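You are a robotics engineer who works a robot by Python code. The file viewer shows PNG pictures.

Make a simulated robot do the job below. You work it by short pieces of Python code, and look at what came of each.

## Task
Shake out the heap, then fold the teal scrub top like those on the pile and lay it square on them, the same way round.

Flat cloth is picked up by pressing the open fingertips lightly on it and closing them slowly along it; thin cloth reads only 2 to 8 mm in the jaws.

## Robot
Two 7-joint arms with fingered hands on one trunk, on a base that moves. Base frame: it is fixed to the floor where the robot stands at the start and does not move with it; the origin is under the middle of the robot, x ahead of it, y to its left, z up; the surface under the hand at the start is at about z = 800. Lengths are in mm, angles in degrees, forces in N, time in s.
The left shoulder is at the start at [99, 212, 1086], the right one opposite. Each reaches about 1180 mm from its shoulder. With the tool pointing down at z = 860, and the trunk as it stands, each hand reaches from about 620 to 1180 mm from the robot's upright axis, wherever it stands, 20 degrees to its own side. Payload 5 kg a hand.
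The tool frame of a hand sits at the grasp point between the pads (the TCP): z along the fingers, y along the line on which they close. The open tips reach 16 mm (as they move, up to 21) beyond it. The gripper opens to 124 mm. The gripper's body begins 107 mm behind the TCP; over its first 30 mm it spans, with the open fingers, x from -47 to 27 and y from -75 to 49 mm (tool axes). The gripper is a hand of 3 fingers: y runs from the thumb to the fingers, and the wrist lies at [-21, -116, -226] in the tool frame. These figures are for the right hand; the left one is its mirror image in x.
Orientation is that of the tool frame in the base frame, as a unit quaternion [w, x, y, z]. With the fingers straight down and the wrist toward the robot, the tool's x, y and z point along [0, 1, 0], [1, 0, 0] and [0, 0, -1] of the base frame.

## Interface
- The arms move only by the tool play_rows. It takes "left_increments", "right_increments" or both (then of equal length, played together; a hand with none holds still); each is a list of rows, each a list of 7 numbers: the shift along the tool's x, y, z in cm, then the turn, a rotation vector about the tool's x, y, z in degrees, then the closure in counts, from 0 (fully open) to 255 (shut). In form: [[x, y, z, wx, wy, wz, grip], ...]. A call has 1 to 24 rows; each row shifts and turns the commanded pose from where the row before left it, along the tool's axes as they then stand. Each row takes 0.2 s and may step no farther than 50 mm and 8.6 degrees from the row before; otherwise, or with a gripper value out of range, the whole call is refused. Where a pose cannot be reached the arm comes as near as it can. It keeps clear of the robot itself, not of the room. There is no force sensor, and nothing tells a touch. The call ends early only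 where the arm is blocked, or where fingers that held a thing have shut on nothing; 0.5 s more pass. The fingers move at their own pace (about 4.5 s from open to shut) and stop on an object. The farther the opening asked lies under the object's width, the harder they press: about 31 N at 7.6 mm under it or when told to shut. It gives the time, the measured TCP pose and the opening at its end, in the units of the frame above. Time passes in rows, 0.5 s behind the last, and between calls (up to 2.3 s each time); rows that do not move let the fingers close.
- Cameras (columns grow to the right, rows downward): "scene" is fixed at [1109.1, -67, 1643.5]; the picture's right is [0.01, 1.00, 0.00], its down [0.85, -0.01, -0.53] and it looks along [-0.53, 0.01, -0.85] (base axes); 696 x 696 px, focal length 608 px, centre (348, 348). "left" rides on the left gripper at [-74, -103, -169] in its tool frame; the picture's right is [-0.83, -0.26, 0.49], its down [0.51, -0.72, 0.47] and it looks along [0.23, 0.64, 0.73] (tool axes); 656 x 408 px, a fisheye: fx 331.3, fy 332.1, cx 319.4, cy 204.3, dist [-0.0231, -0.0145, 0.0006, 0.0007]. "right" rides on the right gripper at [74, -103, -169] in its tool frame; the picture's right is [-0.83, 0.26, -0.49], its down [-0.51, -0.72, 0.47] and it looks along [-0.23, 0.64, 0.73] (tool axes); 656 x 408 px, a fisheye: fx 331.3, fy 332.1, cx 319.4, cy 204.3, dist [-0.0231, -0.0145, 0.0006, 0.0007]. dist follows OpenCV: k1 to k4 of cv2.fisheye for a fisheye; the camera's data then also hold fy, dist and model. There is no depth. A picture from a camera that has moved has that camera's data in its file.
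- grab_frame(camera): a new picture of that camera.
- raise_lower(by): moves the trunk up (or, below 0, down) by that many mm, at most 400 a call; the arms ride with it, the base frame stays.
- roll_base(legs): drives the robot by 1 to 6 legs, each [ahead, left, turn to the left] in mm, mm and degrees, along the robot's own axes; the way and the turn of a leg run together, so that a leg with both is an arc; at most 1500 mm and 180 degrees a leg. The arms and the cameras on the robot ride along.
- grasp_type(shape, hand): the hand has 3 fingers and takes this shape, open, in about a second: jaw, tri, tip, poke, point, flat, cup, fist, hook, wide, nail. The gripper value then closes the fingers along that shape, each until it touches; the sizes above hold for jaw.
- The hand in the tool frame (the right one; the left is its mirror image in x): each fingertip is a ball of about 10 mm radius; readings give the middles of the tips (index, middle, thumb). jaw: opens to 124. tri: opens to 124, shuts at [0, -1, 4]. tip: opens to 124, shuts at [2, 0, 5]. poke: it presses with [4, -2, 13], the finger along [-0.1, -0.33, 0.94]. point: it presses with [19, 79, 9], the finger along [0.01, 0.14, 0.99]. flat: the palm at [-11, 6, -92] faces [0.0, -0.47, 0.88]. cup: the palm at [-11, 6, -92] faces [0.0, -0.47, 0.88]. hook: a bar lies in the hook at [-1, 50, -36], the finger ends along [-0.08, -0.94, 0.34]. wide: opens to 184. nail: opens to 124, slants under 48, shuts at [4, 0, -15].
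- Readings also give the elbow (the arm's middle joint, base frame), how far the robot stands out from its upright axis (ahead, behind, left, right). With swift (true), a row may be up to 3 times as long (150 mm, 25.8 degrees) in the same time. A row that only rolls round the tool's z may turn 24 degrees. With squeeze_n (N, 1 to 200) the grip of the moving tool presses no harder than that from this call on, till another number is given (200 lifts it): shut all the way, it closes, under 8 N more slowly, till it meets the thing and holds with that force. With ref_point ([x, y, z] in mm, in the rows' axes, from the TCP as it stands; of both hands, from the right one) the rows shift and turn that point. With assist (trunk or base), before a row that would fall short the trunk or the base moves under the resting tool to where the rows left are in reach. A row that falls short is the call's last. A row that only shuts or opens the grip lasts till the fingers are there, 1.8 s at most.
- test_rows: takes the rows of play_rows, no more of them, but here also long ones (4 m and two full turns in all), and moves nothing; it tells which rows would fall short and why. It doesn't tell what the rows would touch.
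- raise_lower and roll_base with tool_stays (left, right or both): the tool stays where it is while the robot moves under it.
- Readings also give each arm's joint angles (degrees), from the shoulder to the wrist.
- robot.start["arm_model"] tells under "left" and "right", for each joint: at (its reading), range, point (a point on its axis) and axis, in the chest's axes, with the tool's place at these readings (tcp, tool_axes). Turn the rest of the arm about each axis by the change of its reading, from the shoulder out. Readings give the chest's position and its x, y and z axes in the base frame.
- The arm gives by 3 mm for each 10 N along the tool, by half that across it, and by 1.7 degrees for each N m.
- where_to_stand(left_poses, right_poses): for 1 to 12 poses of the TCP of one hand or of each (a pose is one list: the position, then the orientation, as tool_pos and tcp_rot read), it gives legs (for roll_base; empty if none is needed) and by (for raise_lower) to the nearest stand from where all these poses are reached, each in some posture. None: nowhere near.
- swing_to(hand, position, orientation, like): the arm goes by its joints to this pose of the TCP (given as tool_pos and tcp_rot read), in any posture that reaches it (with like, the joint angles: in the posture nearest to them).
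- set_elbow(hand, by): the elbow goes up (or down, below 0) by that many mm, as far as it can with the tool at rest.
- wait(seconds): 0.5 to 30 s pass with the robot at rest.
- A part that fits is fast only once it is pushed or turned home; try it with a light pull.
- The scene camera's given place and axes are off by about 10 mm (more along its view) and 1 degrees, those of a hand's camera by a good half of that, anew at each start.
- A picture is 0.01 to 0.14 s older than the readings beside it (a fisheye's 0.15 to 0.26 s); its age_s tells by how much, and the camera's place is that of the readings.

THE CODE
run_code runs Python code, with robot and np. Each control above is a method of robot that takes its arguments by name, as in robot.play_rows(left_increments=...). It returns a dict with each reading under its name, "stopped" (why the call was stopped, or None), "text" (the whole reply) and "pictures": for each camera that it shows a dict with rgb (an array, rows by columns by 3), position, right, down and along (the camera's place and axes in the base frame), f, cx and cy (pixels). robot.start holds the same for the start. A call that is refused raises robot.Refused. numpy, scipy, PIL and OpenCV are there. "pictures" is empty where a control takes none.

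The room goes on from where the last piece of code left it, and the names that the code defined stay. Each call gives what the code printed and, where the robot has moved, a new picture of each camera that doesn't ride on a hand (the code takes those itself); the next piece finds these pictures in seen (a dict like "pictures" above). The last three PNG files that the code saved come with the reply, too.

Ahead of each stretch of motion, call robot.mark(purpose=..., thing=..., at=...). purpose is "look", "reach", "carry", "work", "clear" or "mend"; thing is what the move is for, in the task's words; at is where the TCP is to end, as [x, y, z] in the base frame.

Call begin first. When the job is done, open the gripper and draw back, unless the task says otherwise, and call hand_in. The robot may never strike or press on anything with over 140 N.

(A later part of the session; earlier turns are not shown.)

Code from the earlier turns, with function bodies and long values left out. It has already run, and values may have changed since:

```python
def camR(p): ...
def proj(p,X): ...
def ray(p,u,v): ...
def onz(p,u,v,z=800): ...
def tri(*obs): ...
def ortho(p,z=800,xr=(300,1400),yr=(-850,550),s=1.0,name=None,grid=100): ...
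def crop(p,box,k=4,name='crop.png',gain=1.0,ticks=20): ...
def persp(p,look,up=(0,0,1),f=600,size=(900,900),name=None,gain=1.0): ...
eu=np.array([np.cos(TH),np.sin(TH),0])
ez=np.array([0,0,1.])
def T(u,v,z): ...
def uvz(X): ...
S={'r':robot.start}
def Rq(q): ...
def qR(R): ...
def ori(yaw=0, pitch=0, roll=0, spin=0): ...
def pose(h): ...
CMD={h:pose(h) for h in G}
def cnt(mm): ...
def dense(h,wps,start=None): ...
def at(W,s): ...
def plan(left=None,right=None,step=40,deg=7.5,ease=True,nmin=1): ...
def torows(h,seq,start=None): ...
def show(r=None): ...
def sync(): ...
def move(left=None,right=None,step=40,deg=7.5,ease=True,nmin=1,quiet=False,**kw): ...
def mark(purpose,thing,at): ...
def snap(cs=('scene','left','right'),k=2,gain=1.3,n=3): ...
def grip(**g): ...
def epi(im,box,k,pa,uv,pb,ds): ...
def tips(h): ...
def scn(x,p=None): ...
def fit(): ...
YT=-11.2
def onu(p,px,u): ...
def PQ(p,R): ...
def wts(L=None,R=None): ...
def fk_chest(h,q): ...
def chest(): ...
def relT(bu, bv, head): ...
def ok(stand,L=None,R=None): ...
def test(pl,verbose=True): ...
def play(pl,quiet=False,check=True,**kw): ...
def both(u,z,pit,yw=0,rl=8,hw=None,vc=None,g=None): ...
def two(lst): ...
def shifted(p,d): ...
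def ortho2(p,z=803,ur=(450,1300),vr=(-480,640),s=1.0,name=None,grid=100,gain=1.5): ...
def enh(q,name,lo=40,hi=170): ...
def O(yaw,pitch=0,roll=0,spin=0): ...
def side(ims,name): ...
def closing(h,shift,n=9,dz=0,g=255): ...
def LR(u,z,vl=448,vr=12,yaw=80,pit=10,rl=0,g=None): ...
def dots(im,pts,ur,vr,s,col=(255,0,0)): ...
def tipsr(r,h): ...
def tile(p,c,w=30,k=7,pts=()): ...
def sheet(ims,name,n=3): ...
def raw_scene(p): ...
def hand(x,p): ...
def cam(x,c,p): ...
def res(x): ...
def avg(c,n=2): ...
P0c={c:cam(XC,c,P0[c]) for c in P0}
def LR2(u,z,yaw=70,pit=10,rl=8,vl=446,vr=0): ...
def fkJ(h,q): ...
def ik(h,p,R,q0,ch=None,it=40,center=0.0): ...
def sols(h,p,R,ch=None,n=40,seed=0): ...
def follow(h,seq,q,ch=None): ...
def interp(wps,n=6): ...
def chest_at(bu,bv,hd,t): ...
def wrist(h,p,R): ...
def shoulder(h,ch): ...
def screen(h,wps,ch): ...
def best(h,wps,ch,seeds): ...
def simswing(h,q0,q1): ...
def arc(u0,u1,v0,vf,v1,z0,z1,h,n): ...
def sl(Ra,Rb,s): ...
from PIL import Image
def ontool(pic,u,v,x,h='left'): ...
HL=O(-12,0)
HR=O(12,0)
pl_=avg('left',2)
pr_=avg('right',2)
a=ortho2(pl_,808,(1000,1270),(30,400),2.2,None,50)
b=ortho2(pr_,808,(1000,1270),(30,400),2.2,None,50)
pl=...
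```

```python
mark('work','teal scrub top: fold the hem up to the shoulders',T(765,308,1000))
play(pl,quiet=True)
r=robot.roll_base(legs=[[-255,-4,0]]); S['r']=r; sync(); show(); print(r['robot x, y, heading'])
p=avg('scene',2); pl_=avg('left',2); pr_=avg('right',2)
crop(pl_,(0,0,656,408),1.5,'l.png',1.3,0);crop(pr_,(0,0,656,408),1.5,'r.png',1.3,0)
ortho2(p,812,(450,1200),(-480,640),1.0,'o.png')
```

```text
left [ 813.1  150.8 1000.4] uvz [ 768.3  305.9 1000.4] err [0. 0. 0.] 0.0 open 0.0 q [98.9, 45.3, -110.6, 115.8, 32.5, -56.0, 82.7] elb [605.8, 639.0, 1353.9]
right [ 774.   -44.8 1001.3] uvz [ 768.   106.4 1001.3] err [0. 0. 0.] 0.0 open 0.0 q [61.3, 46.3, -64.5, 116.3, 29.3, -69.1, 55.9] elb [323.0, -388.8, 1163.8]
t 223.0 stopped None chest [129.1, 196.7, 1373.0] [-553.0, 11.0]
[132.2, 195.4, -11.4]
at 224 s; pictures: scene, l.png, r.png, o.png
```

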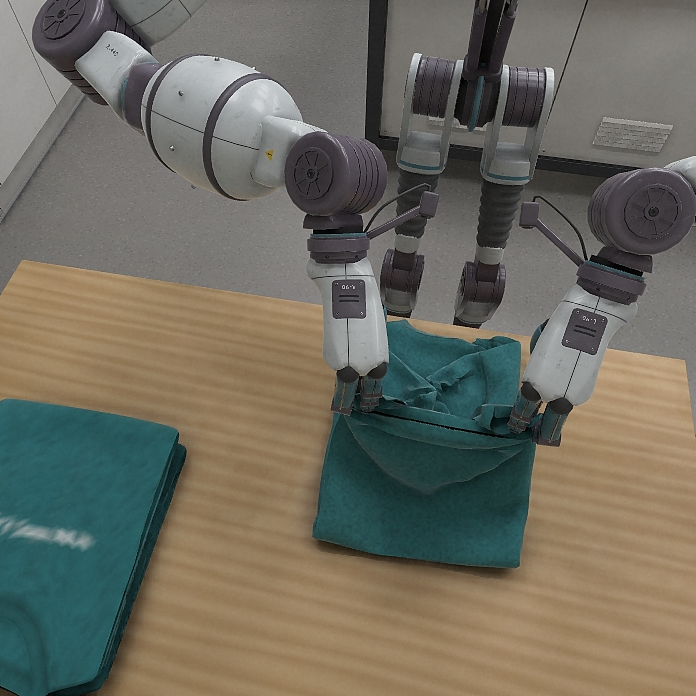

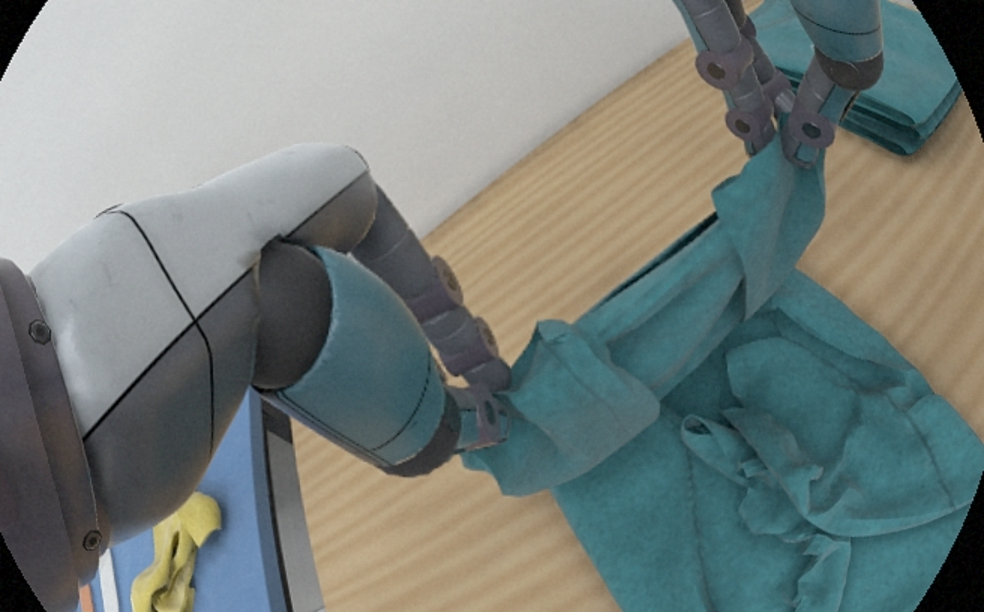

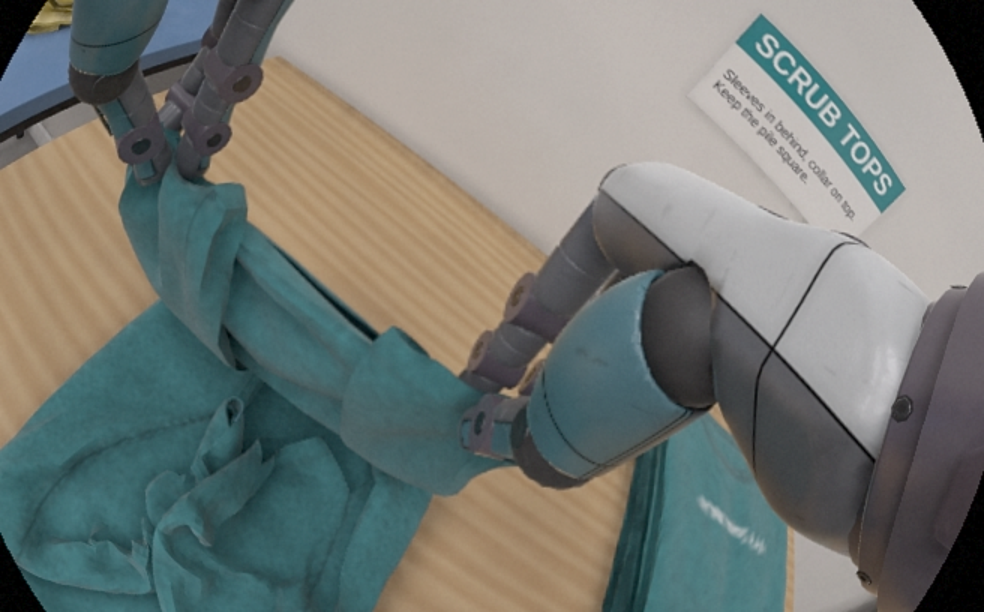

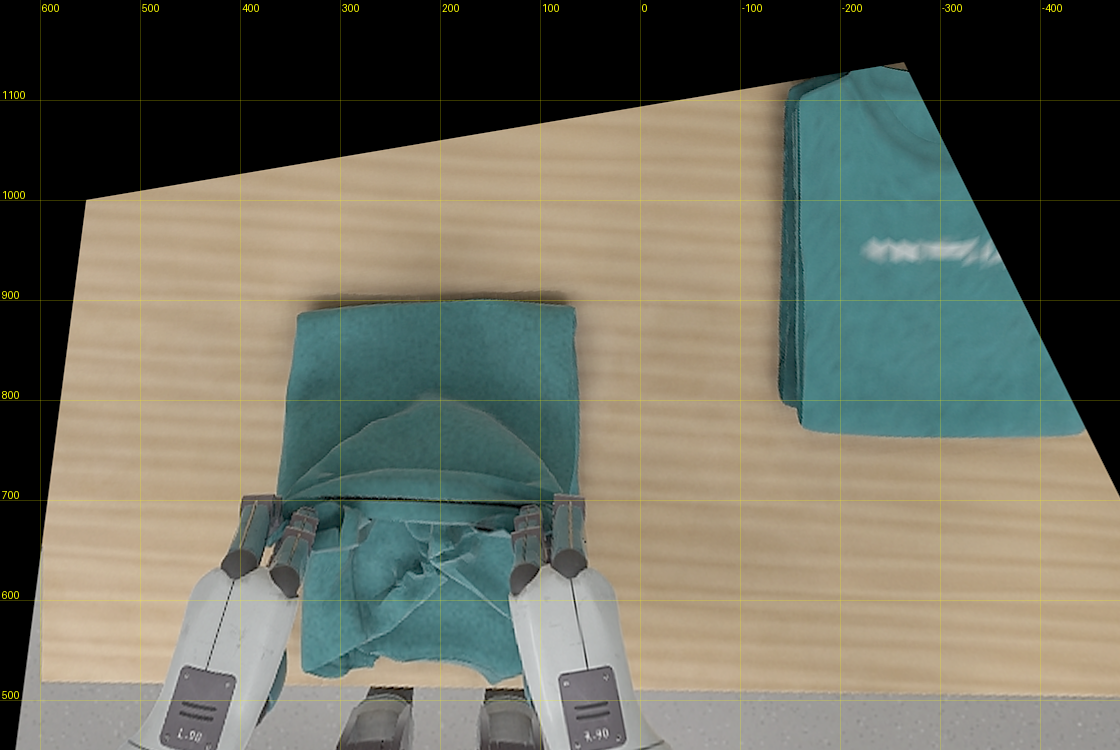

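```python
mark('work','teal scrub top: fold the hem up to the shoulders',T(566,310,848))
pl=plan(left=[(T(665,310,955),O(-12,10),255),(T(598,311,893),O(-12,12),255),(T(568,311,850),O(-12,12),255)],
        right=[(T(665,104,955),O(12,10),255),(T(598,102,893),O(12,12),255),(T(568,102,850),O(12,12),255)],step=32)
play(pl)
p=avg('scene',2); pl_=avg('left',2); pr_=avg('right',2)
crop(pl_,(0,0,656,408),1.5,'l.png',1.3,0);crop(pr_,(0,0,656,408),1.5,'r.png',1.3,0)
ortho2(p,822,(450,1200),(-480,640),1.0,'o.png')
```

```text
left [617.3 194.5 850.1] uvz [567.8 310.7 850.1] err [-0.3 -0.3  0.1] 0.3 open 0.0 q [77.4, 49.1, -117.9, 130.7, -4.9, -70.4, 101.4] elb [557.8, 673.0, 1227.9]
right [576.3 -10.2 851.1] uvz [567.3 101.9 851.1] err [-0.7  0.1  1.1] 0.2 open 0.0 q [37.7, 54.3, -72.5, 131.0, -4.4, -65.3, 72.7] elb [184.0, -407.0, 1104.9]
t 226.3 stopped None chest [128.4, 196.6, 1373.2] [-553.0, 11.0]
at 227 s; pictures: scene, l.png, r.png, o.png
```

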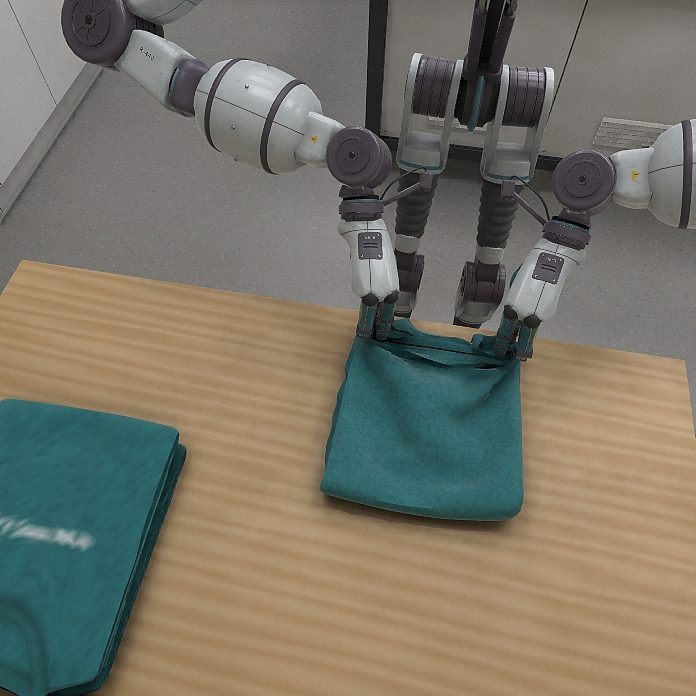

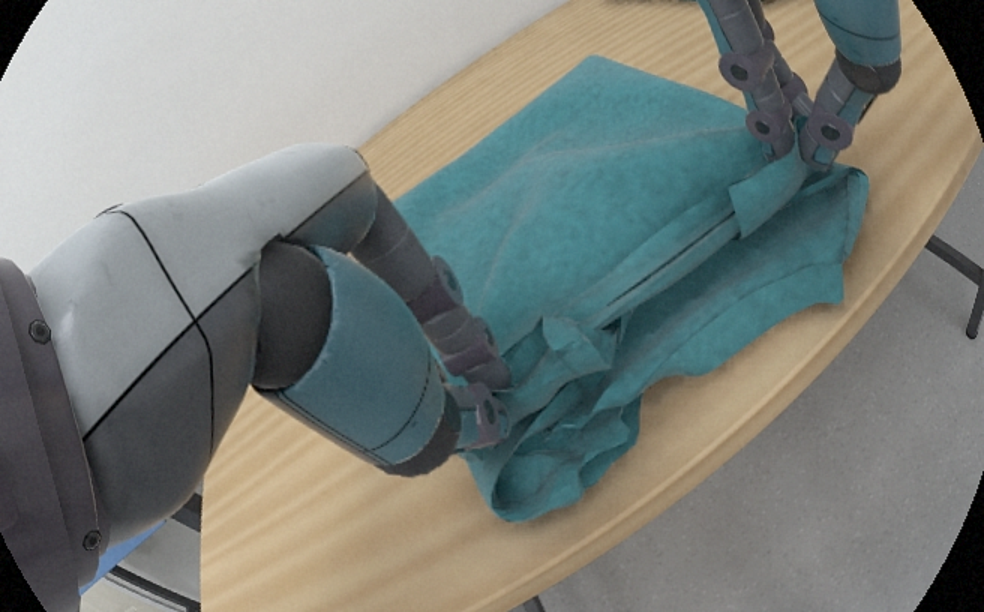

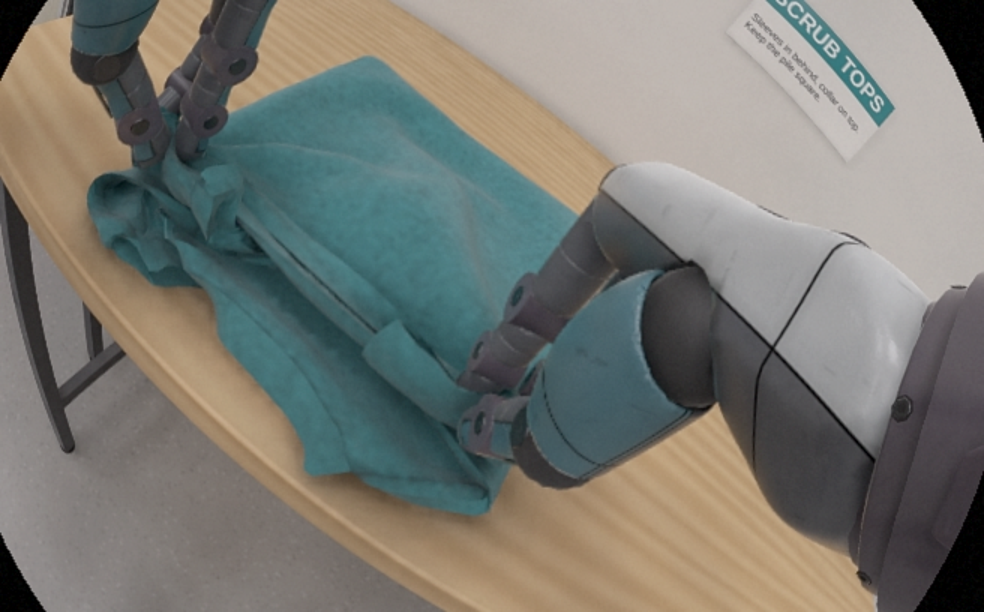

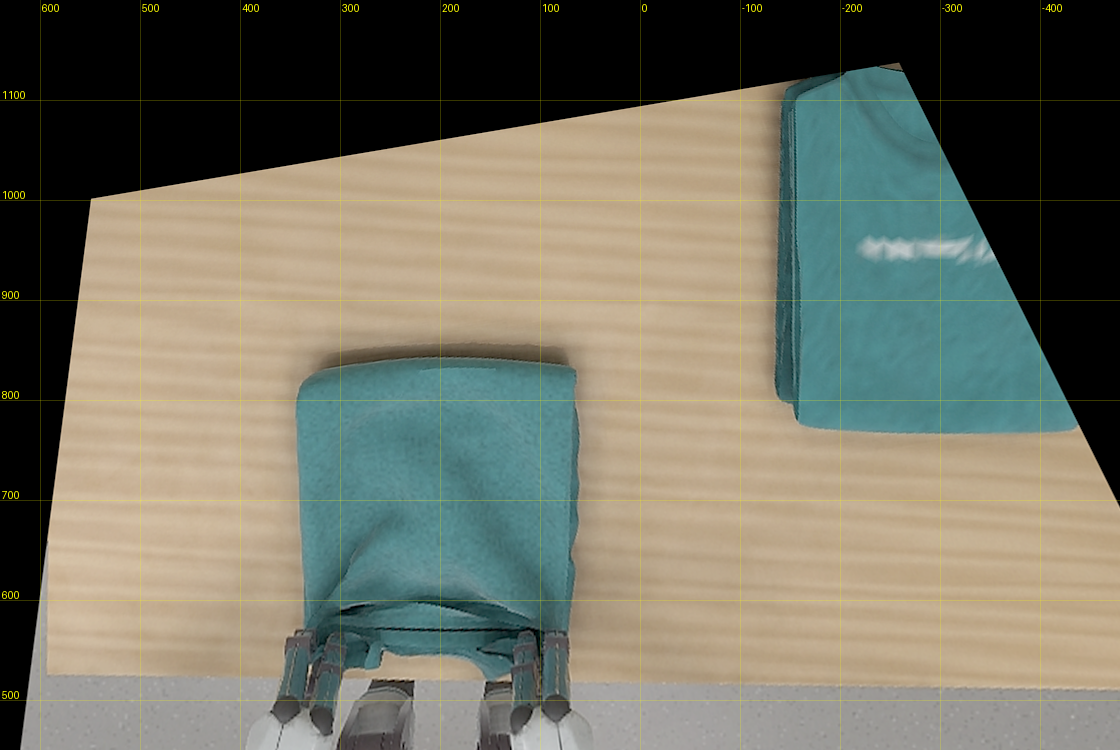

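```python
ims=[]
for z in (808,830):
    ims.append([ortho2(q_,z,(480,660),(40,380),2.3,None,20) for q_ in (pl_,pr_)])
W,H=ims[0][0].size; im=Image.new('RGB',(2*W,2*H))
for i in range(2):
    for j in range(2): im.paste(ims[i][j],(j*W,i*H))
im.save('o2.png')
crop(pl_,(280,190,460,370),5,'l.png',1.5,20); crop(pr_,(40,60,220,240),5,'r.png',1.5,20)
```

```text
at 227 s; pictures: o2.png, l.png, r.png
```

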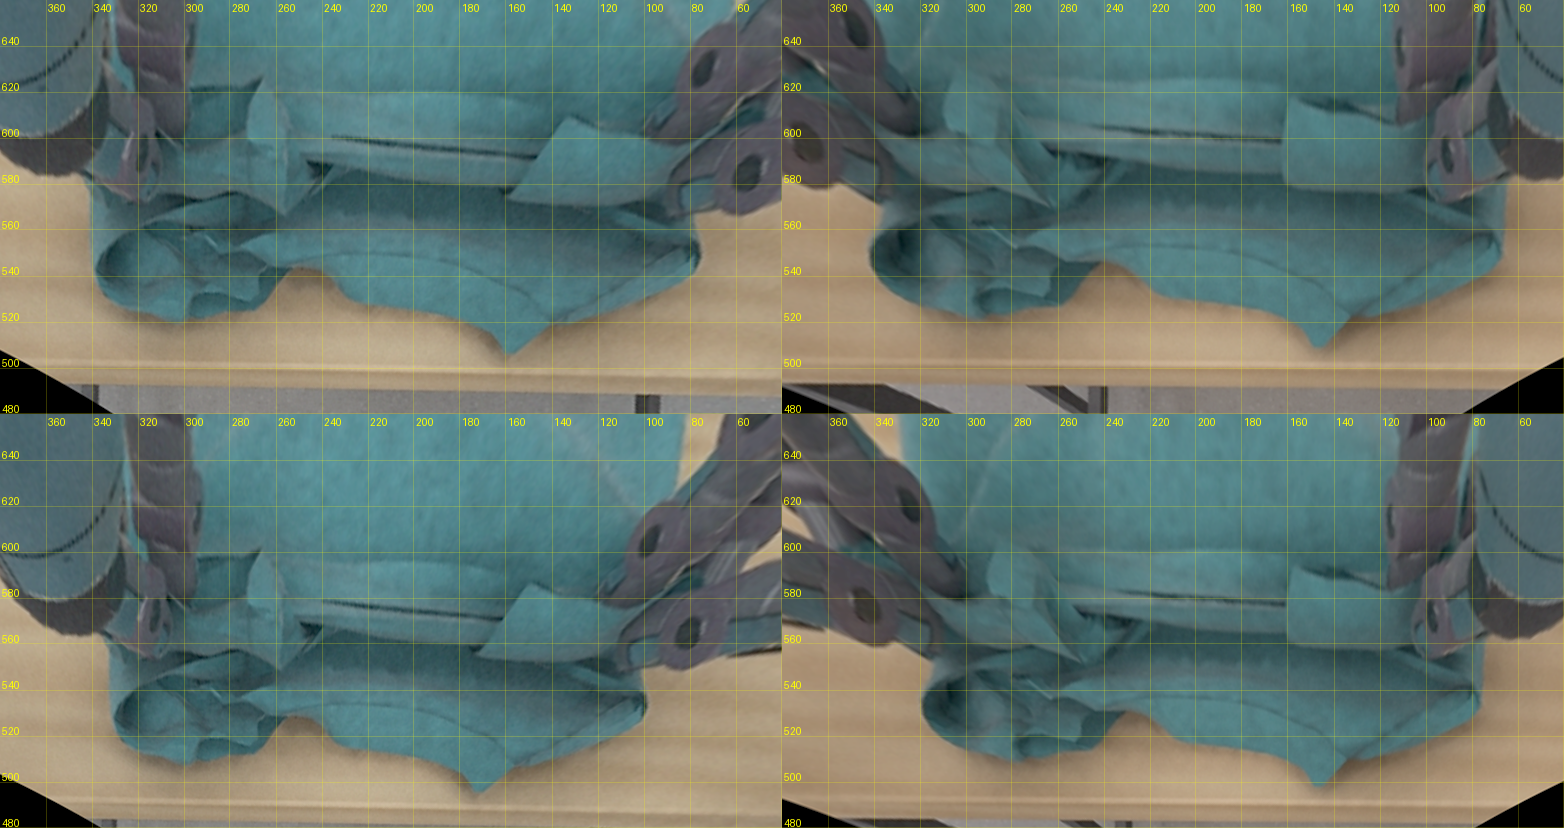

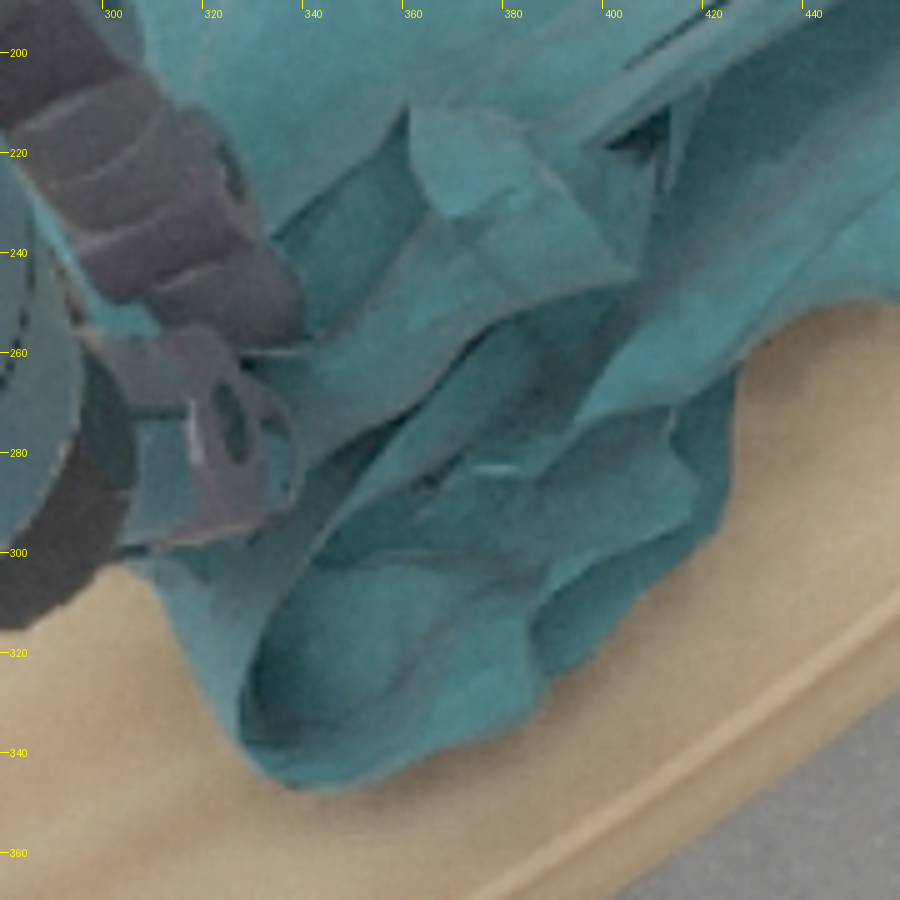

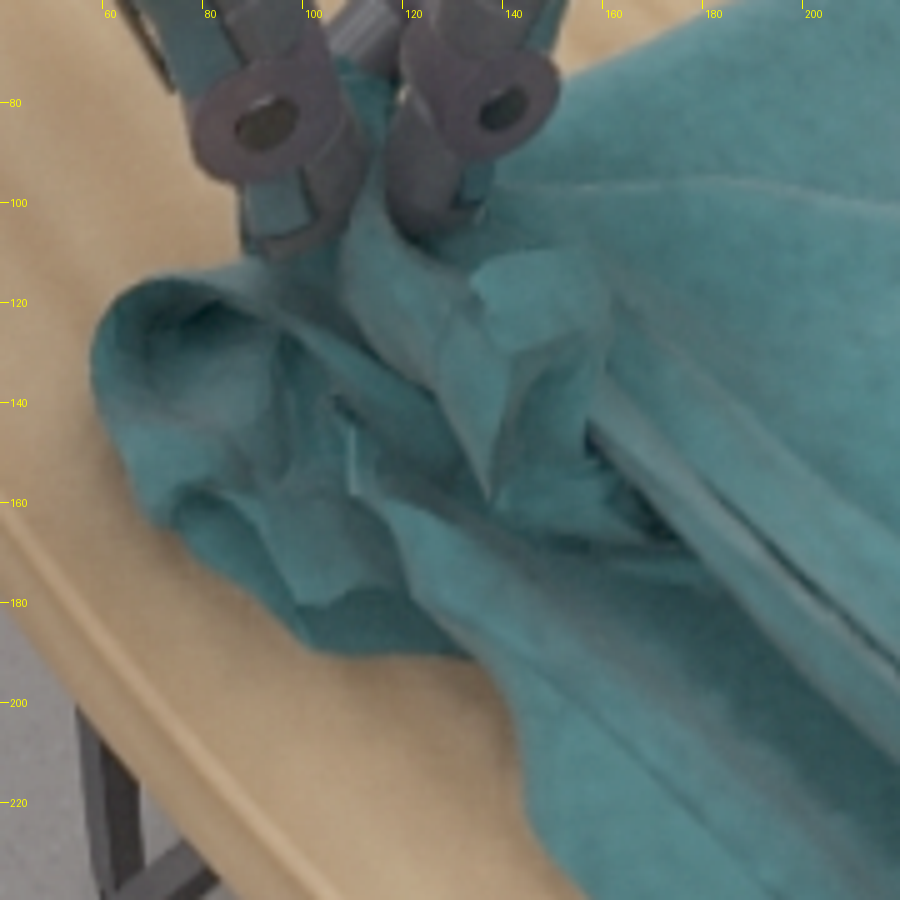

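```python
PL=O(-12,14); PR=O(12,14)
def by_thumb(th,R,o): return th+R.apply([0,o/2+10.5,-4])
def by_fing(f,R,o): return f+R.apply([0,-(o/2+10.5),-4])
oL,oR=54,47
fL0=CMD['left'][0]+CMD['left'][1].apply([0,10.5,4]); fR0=CMD['right'][0]+CMD['right'][1].apply([0,10.5,4])
print(uvz(fL0),uvz(fR0))
thL=T(509,322,812); thR=T(521,93,812)
fL1=by_thumb(thL,PL,oL)+PL.apply([0,oL/2+10.5,4]); fR1=by_thumb(thR,PR,oR)+PR.apply([0,oR/2+10.5,4])
print(uvz(fL1),uvz(fR1))
N=10; rowsL=[]; rowsR=[]
for i in range(1,N+1):
    s=i/N
    for rows,f0,f1,R0_,R1,o in ((rowsL,fL0,fL1,CMD['left'][1],PL,oL),(rowsR,fR0,fR1,CMD['right'][1],PR,oR)):
        f=f0+(f1-f0)*s; f[2]=f0[2]+(862-f0[2])*s; R_=sl(R0_,R1,s)
        rows.append((by_fing(f,R_,min(o,5.5*i)),R_,cnt(o)))
for dz in (20,8,0):
    rowsL.append((by_thumb(thL+ez*dz,PL,oL),PL,cnt(oL))); rowsR.append((by_thumb(thR+ez*dz,PR,oR),PR,cnt(oR)))
print([uvz(r_[0]) for r_ in rowsL])
mark('reach','teal scrub top: both shoulder corners, all layers',rowsL[-1][0])
print(test({'left':rowsL,'right':rowsR}))
play({'left':rowsL[:N],'right':rowsR[:N]})
print([uvz(t) for t in tips('left')],[uvz(t) for t in tips('right')])
p=avg('scene',2); pl_=avg('left',2); pr_=avg('right',2)
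crop(pl_,(0,0,656,408),1.5,'l.png',1.3,0);crop(pr_,(0,0,656,408),1.5,'r.png',1.3,0)
crop(p,(310,280,550,540),4,'c.png',1.4)
```

```text
[578.9 308.7 848.3] [578.9 104.3 848.3]
[580.2 306.9 830.1] [585.5 106.7 828.5]
[array([565.5, 311.4, 850.8]), array([563. , 311.8, 851.5]), array([560.5, 312.1, 852.2]), array([558. , 312.5, 852.9]), array([555.5, 312.9, 853.6]), array([553. , 313.3, 854.2]), array([550.6, 313.6, 854.9]), array([548.1, 314. , 855.5]), array([545.6, 314.4, 856.1]), array([543.6, 314.6, 856.8]), array([543.6, 314.6, 845. ]), array([543.6, 314.6, 833. ]), array([543.6, 314.6, 825. ])]
every row is in reach
True
left [593.4 202.7 856.3] uvz [542.7 314.1 856.3] err [-1.  -0.3 -0.5] 0.3 open 54.1 q [75.5, 50.3, -119.0, 133.7, -9.8, -73.6, 102.2] elb [548.1, 682.1, 1222.0]
right [560.6 -10.  857.8] uvz [551.9  99.1 857.8] err [-0.6 -0.5  0.1] 0.1 open 47.3 q [35.4, 55.6, -72.5, 133.1, -8.4, -65.5, 74.3] elb [168.9, -410.1, 1106.9]
t 229.7 stopped None chest [127.8, 196.8, 1373.5] [-553.0, 11.0]
[array([577.5, 298.3, 860.6]), array([582.5, 321.6, 860.3]), array([507.9, 321.7, 843.3])] [array([582.7, 114.7, 861.9]), array([587.7,  90.6, 862. ]), array([519.7,  92. , 845.2])]
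at 230 s; pictures: scene, l.png, r.png, c.png
```

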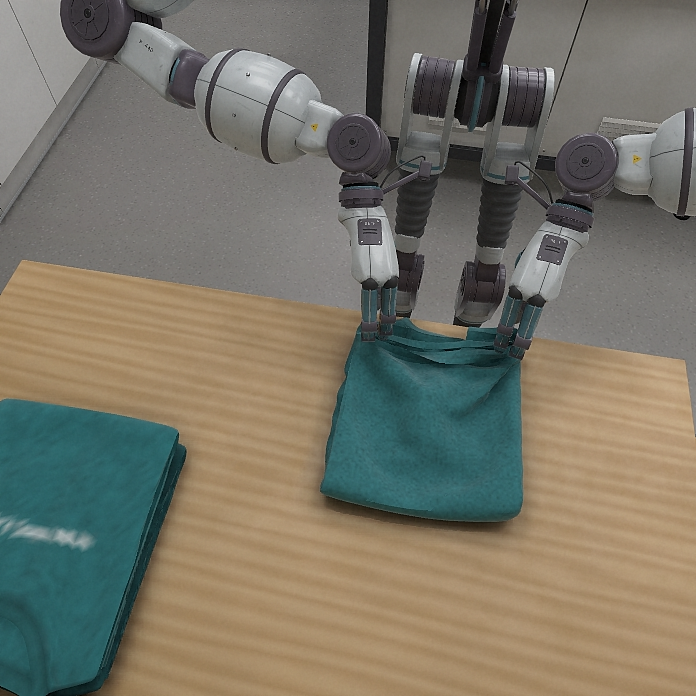

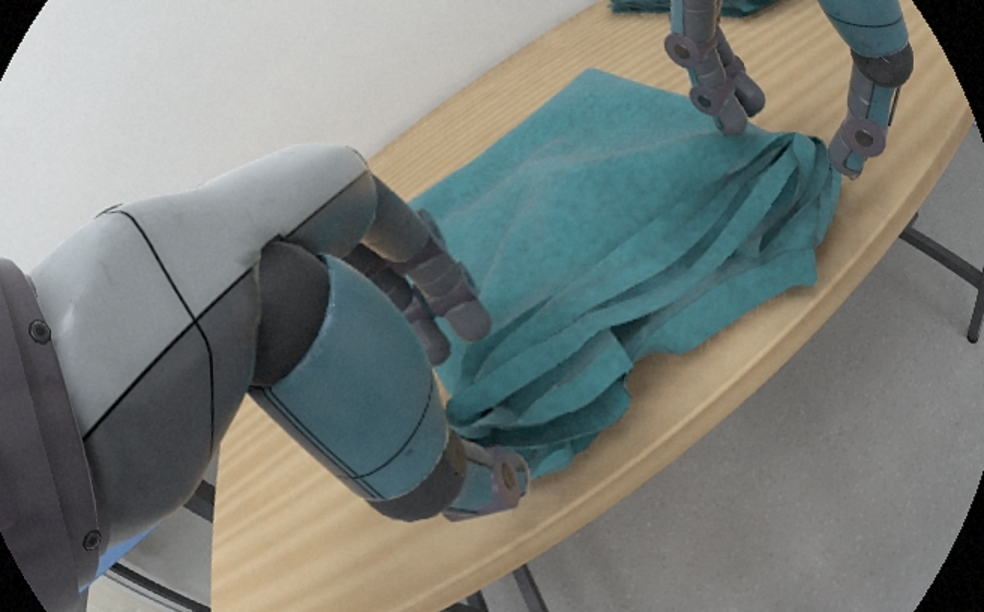

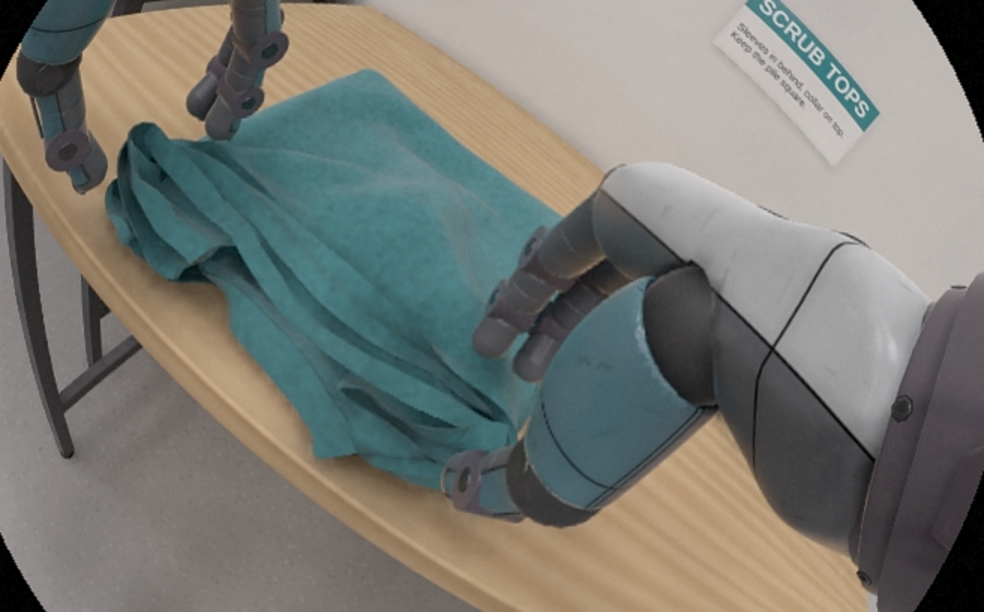

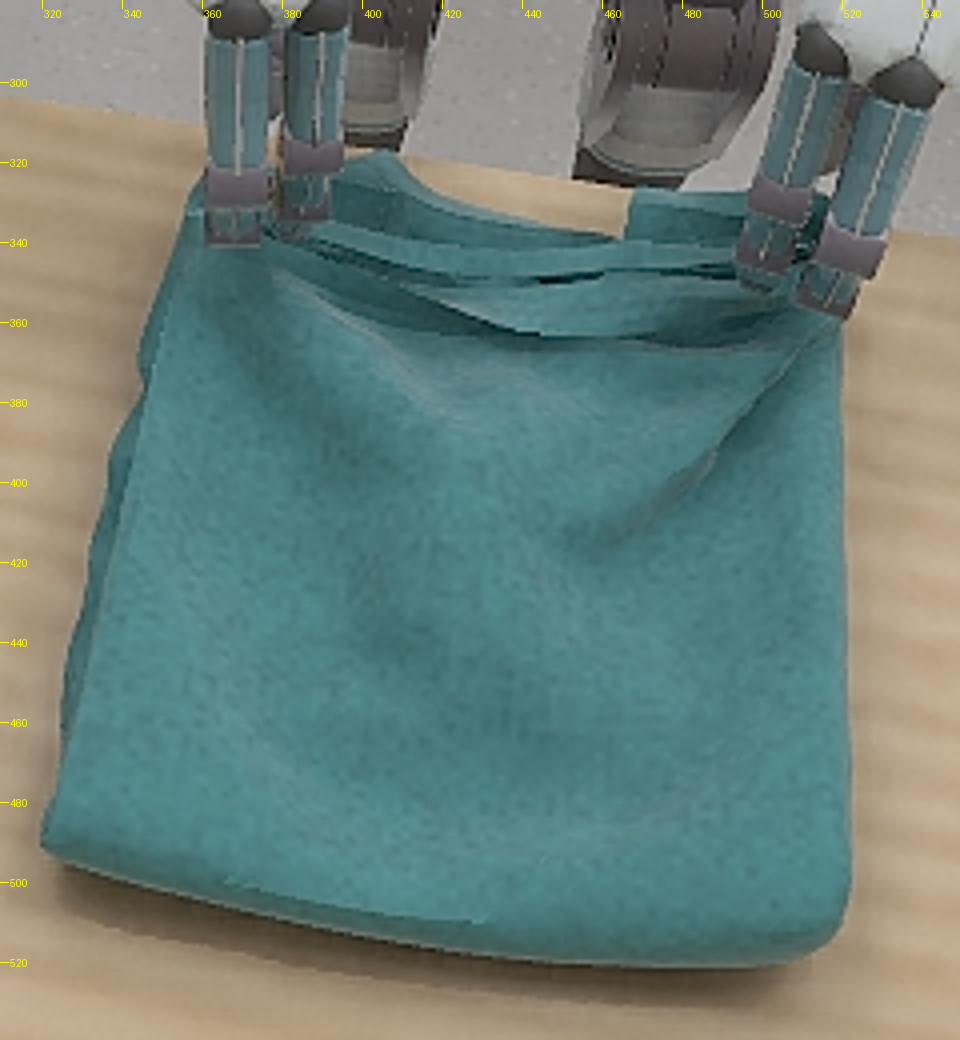

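```python
ims=[]
for z in (810,835):
    ims.append([ortho2(q_,z,(480,660),(40,380),2.3,None,20) for q_ in (pl_,pr_)])
W,H=ims[0][0].size; im=Image.new('RGB',(2*W,2*H))
for i in range(2):
    for j in range(2): im.paste(ims[i][j],(j*W,i*H))
im.save('o2.png')
```

```text
at 230 s; pictures: o2.png
```

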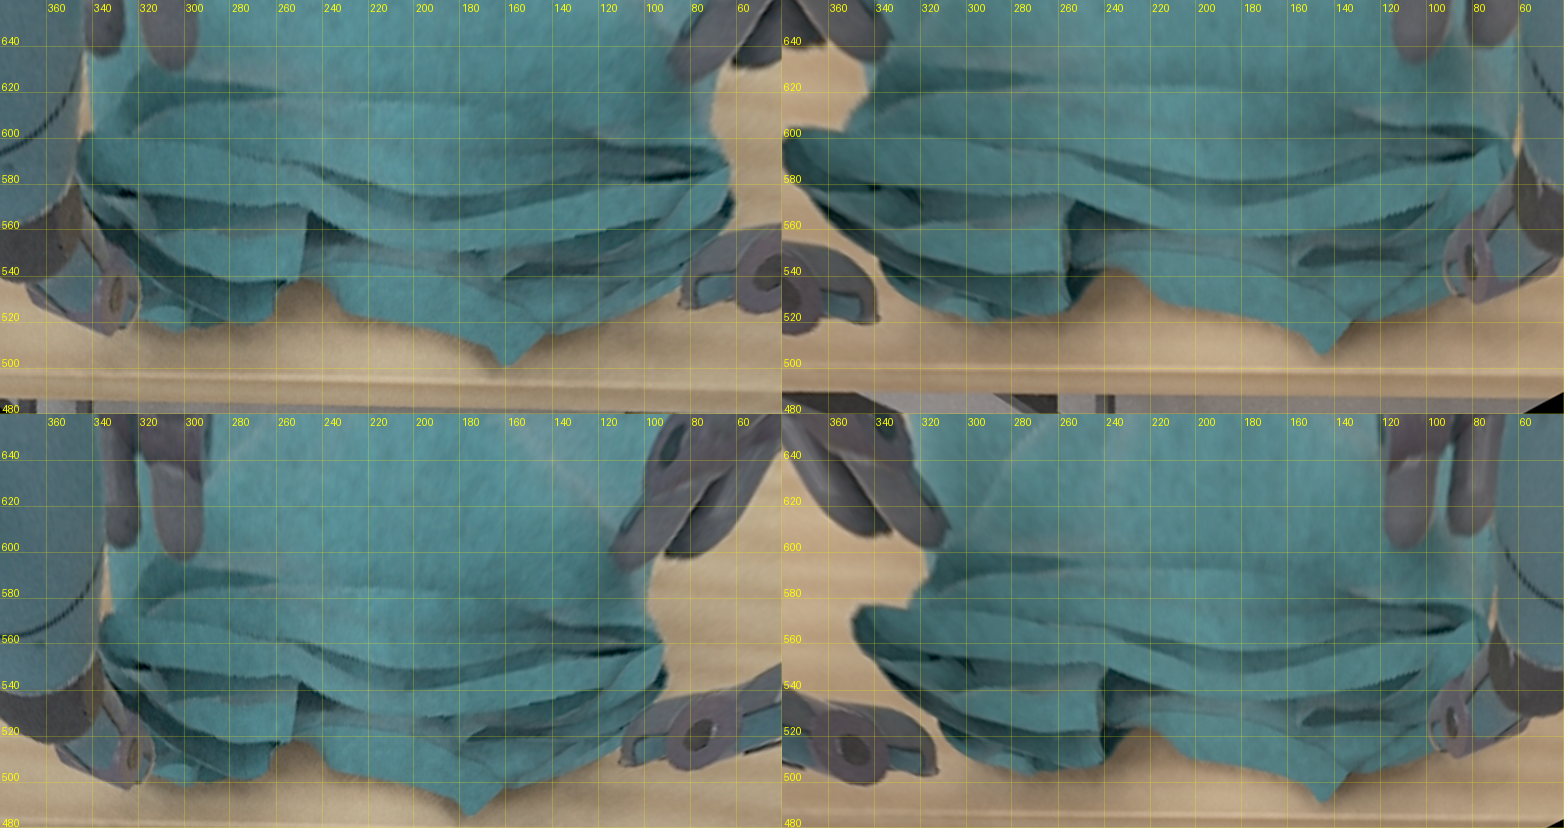

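```python
oL,oR=50,44
thL=T(509,321,811.5); thR=T(521,94,811.5)
rowsL=[(by_thumb(thL+ez*dz,PL,oL),PL,cnt(oL)) for dz in (20,8,0)]
rowsR=[(by_thumb(thR+ez*dz,PR,oR),PR,cnt(oR)) for dz in (20,8,0)]
play({'left':rowsL,'right':rowsR})
print([uvz(t) for t in tips('left')],[uvz(t) for t in tips('right')])
pl_=avg('left',2); pr_=avg('right',2)
crop(pl_,(0,0,656,408),1.5,'l.png',1.3,0);crop(pr_,(0,0,656,408),1.5,'r.png',1.3,0)
```

```text
left [591.8 202.6 824.5] uvz [541.2 313.7 824.5] err [-0.6 -0.2  0.5] 0.2 open 49.4 q [73.0, 48.9, -119.9, 130.3, -12.9, -72.5, 104.1] elb [547.1, 675.2, 1206.0]
right [559.6  -8.4 825.5] uvz [550.6 100.5 825.5] err [-0.3  0.2  2.3] 0.1 open 44.6 q [33.3, 54.3, -73.0, 129.7, -11.5, -63.0, 75.5] elb [164.1, -402.9, 1095.0]
t 230.7 stopped None chest [127.1, 197.1, 1373.8] [-553.0, 11.0]
[array([574.2, 297.8, 828. ]), array([578.6, 322.9, 828.7]), array([507.9, 320.8, 811.9])] [array([579. , 115.3, 827.8]), array([585.4,  91.6, 828.1]), array([520.4,  93.8, 815.1])]
at 231 s; pictures: scene, l.png, r.png
```

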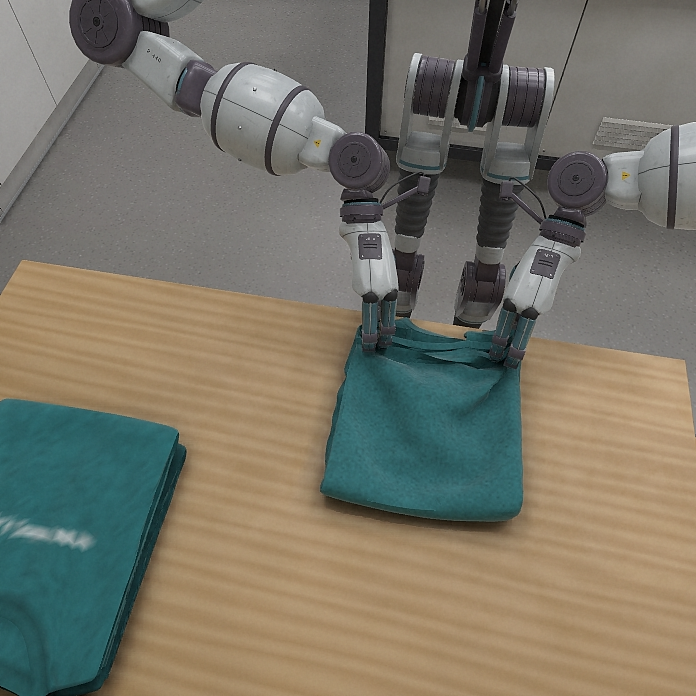

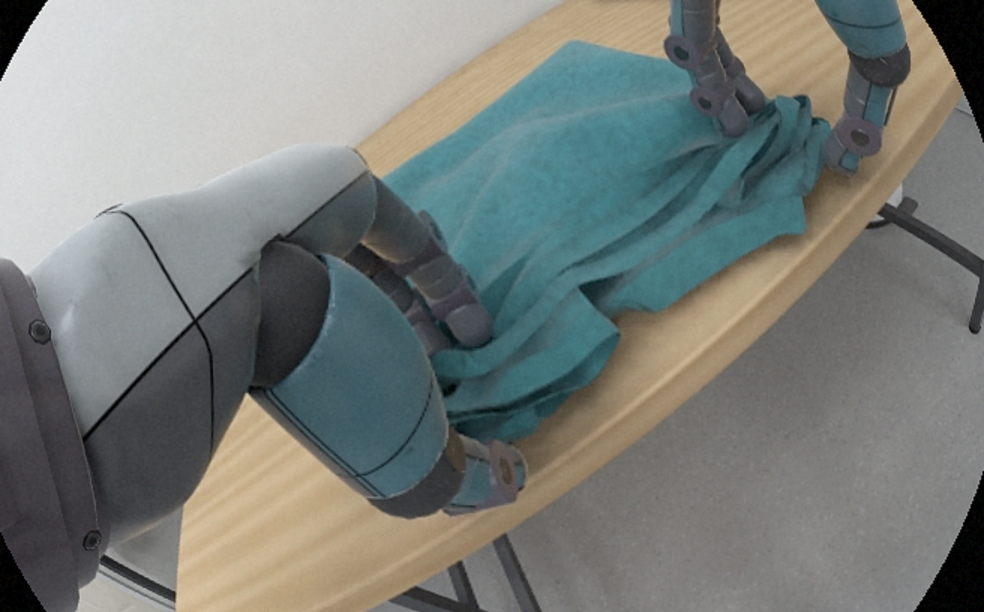

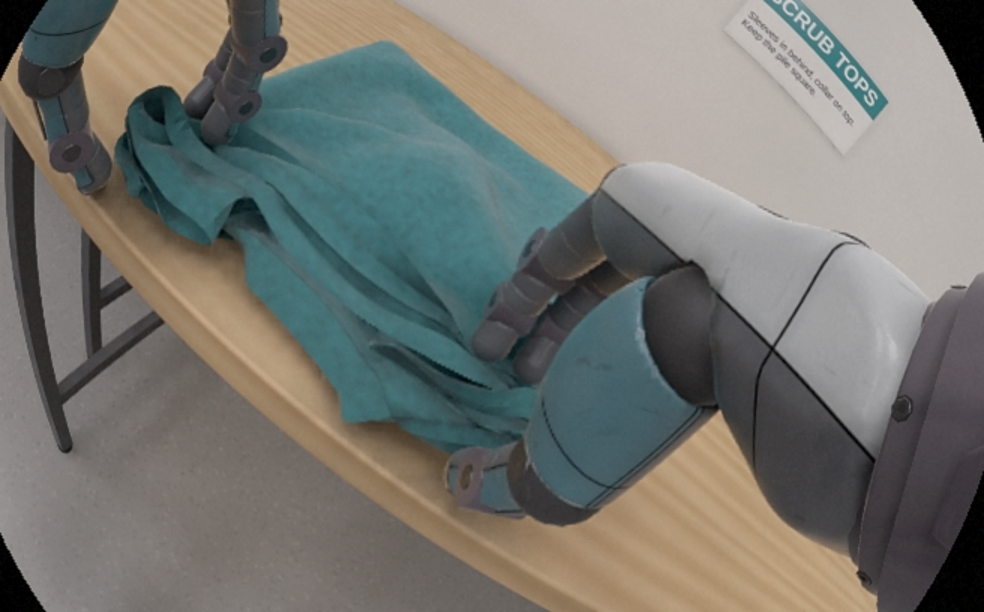

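```python
rowsL=[];rowsR=[]
for i in range(1,12):
    for rows,th,R_,o,tr,zz in ((rowsL,thL,PL,oL,39,-0.5),(rowsR,thR,PR,oR,34,0.5)):
        oi=max(0,o-5.5*i); s=1-oi/o
        yh=R_.apply([0,1,0]); yh[2]=0; yh/=np.linalg.norm(yh)
        rows.append((by_thumb(th+yh*tr*s+ez*zz,R_,oi),R_,255))
play({'left':rowsL,'right':rowsR})
mark('carry','teal scrub top: lift the folded top',T(575,313,890))
pL=uvz(CMD['left'][0]); pR=uvz(CMD['right'][0])
move(left=[(T(pL[0]+3,pL[1],845),PL,255),(T(pL[0]+15,pL[1]+2,890),O(-12,10),255)],right=[(T(pR[0]+3,pR[1],845),PR,255),(T(pR[0]+12,pR[1]-2,890),O(12,10),255)],step=16)
pl_=avg('left',2); pr_=avg('right',2)
crop(pl_,(0,0,656,408),1.5,'l.png',1.3,0);crop(pr_,(0,0,656,408),1.5,'r.png',1.3,0)
```

```text
left [604.2 195.8 820.3] uvz [554.7 309.4 820.3] err [-1.8 -1.2  2.9] 0.1 open 0.0 q [73.2, 48.2, -118.9, 128.7, -11.9, -71.4, 103.8] elb [551.0, 669.0, 1203.0]
right [572.3  -7.7 822.7] uvz [562.9 103.6 822.7] err [-0.3  0.7  4.3] 0.4 open 0.0 q [34.8, 53.6, -73.5, 128.4, -11.2, -62.4, 75.7] elb [172.9, -401.0, 1092.9]
t 234.0 stopped None chest [128.0, 197.1, 1373.0] [-553.0, 11.0]
left [620.4 195.4 891.2] uvz [570.6 312.2 891.2] err [-0.7 -0.7  1.2] 0.2 open 0.0 q [81.6, 50.6, -116.2, 134.2, 2.6, -70.9, 98.1] elb [561.0, 680.9, 1255.1]
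right [584.  -12.6 890.8] uvz [575.3 101.1 890.8] err [0.  0.1 0.8] 0.2 open 0.0 q [41.7, 54.9, -70.7, 133.8, 4.1, -69.0, 69.5] elb [200.0, -412.9, 1119.8]
t 235.9 stopped None chest [128.4, 197.0, 1373.4] [-553.0, 11.0]
at 236 s; pictures: scene, l.png, r.png
```

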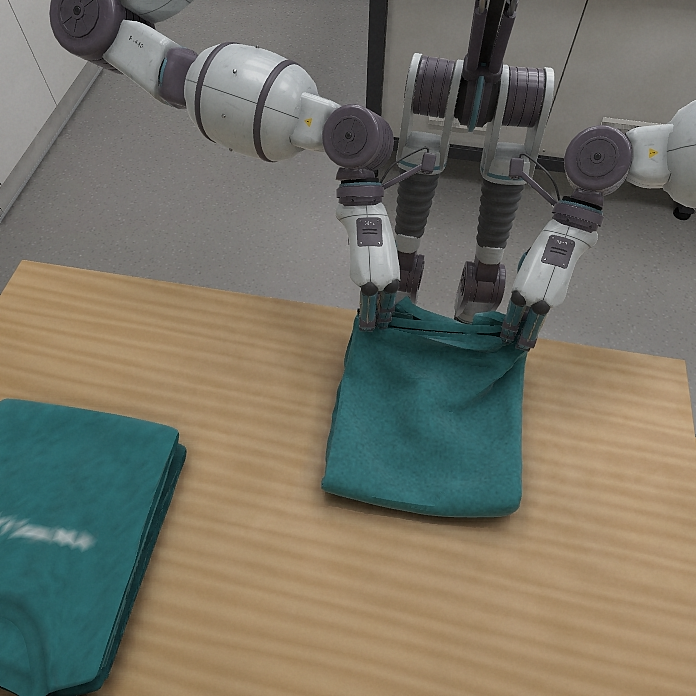

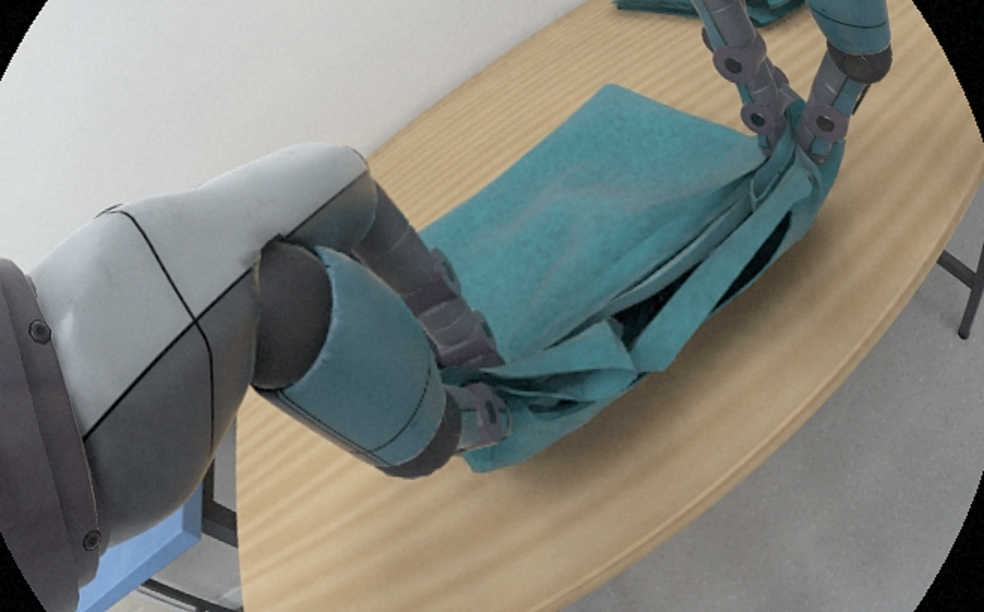

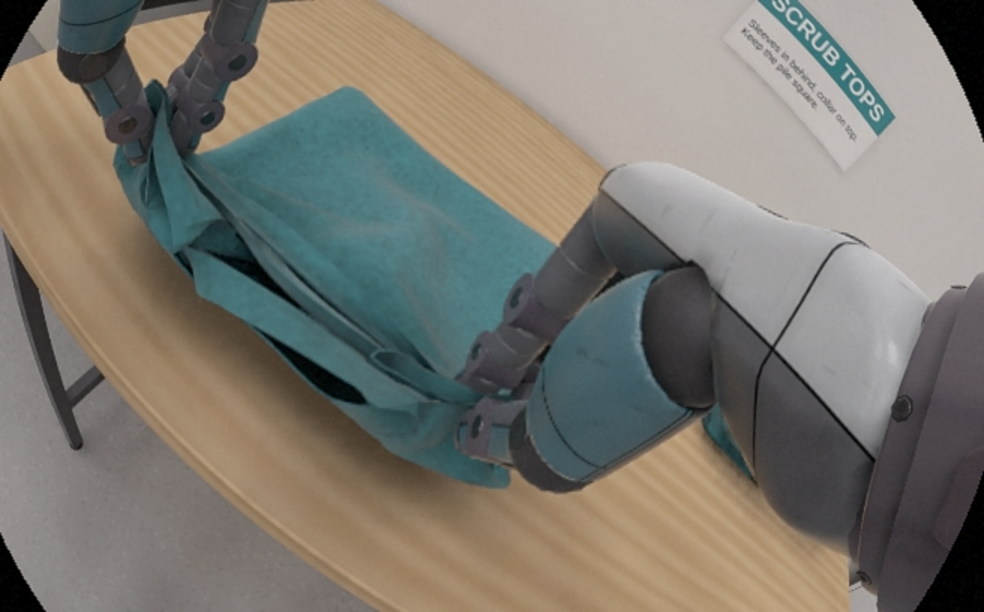

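```python
p=avg('scene',2)
for px in ((0,222),(75,110),(150,0)): print(px,uvz(onz(p,*px,0)))
print(S['r']['stands out'],uvz(np.array([*S['r']['robot x, y, heading'][:2],0])))
for bu in (120,150,190):
  for bv in (-200,-281):
    print(bu,bv,ok((bu,bv,YT),[(T(790,-172,1190),O(-12,0)),(T(950,-172,1080),O(-12,-10)),(T(1080,-172,880),O(-12,-25)),(T(1130,-172,880),O(-12,-20))],[(T(790,-390,1190),O(12,0)),(T(950,-390,1080),O(12,-10)),(T(1080,-390,880),O(12,-25)),(T(1130,-390,880),O(12,-20))]))
pl=plan(left=[(T(620,314,985),O(-12,6),255),(T(690,315,1060),O(-12,3),255),(T(745,315,1115),O(-12,0),255),(T(750,315,1195),O(-12,0),255)],
        right=[(T(622,98,985),O(12,6),255),(T(690,97,1060),O(12,3),255),(T(745,97,1115),O(12,0),255),(T(750,97,1195),O(12,0),255)],step=28)
print(len(pl['left']),test(pl))
im=Image.fromarray(P0c['right']['rgb']); im.save('r.png')
```

```text
(0, 222) [ -232.8 -1358.7     0. ]
(75, 110) [ -883.1 -1344.8     0. ]
(150, 0) [-1750.3 -1319.7     0. ]
[530.0, 260.0, 650.0, 670.0] [ 91.7 217.4   0. ]
120 -200 legs: [[150.0, -75.0, 0.0]] by: -300.0
120 -281 legs: [[150.0, 0.0, 0.0]] by: -300.0
150 -200 legs: [[150.0, 0.0, 0.0]] by: -200.0
150 -281 legs: [[150.0, 0.0, 0.0]] by: -200.0
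190 -200 legs: [[150.0, 0.0, 0.0]] by: -200.0
190 -281 legs: [[75.0, 0.0, 0.0]] by: -300.0
every row is in reach
15 True
at 237 s; pictures: scene, r.png
```

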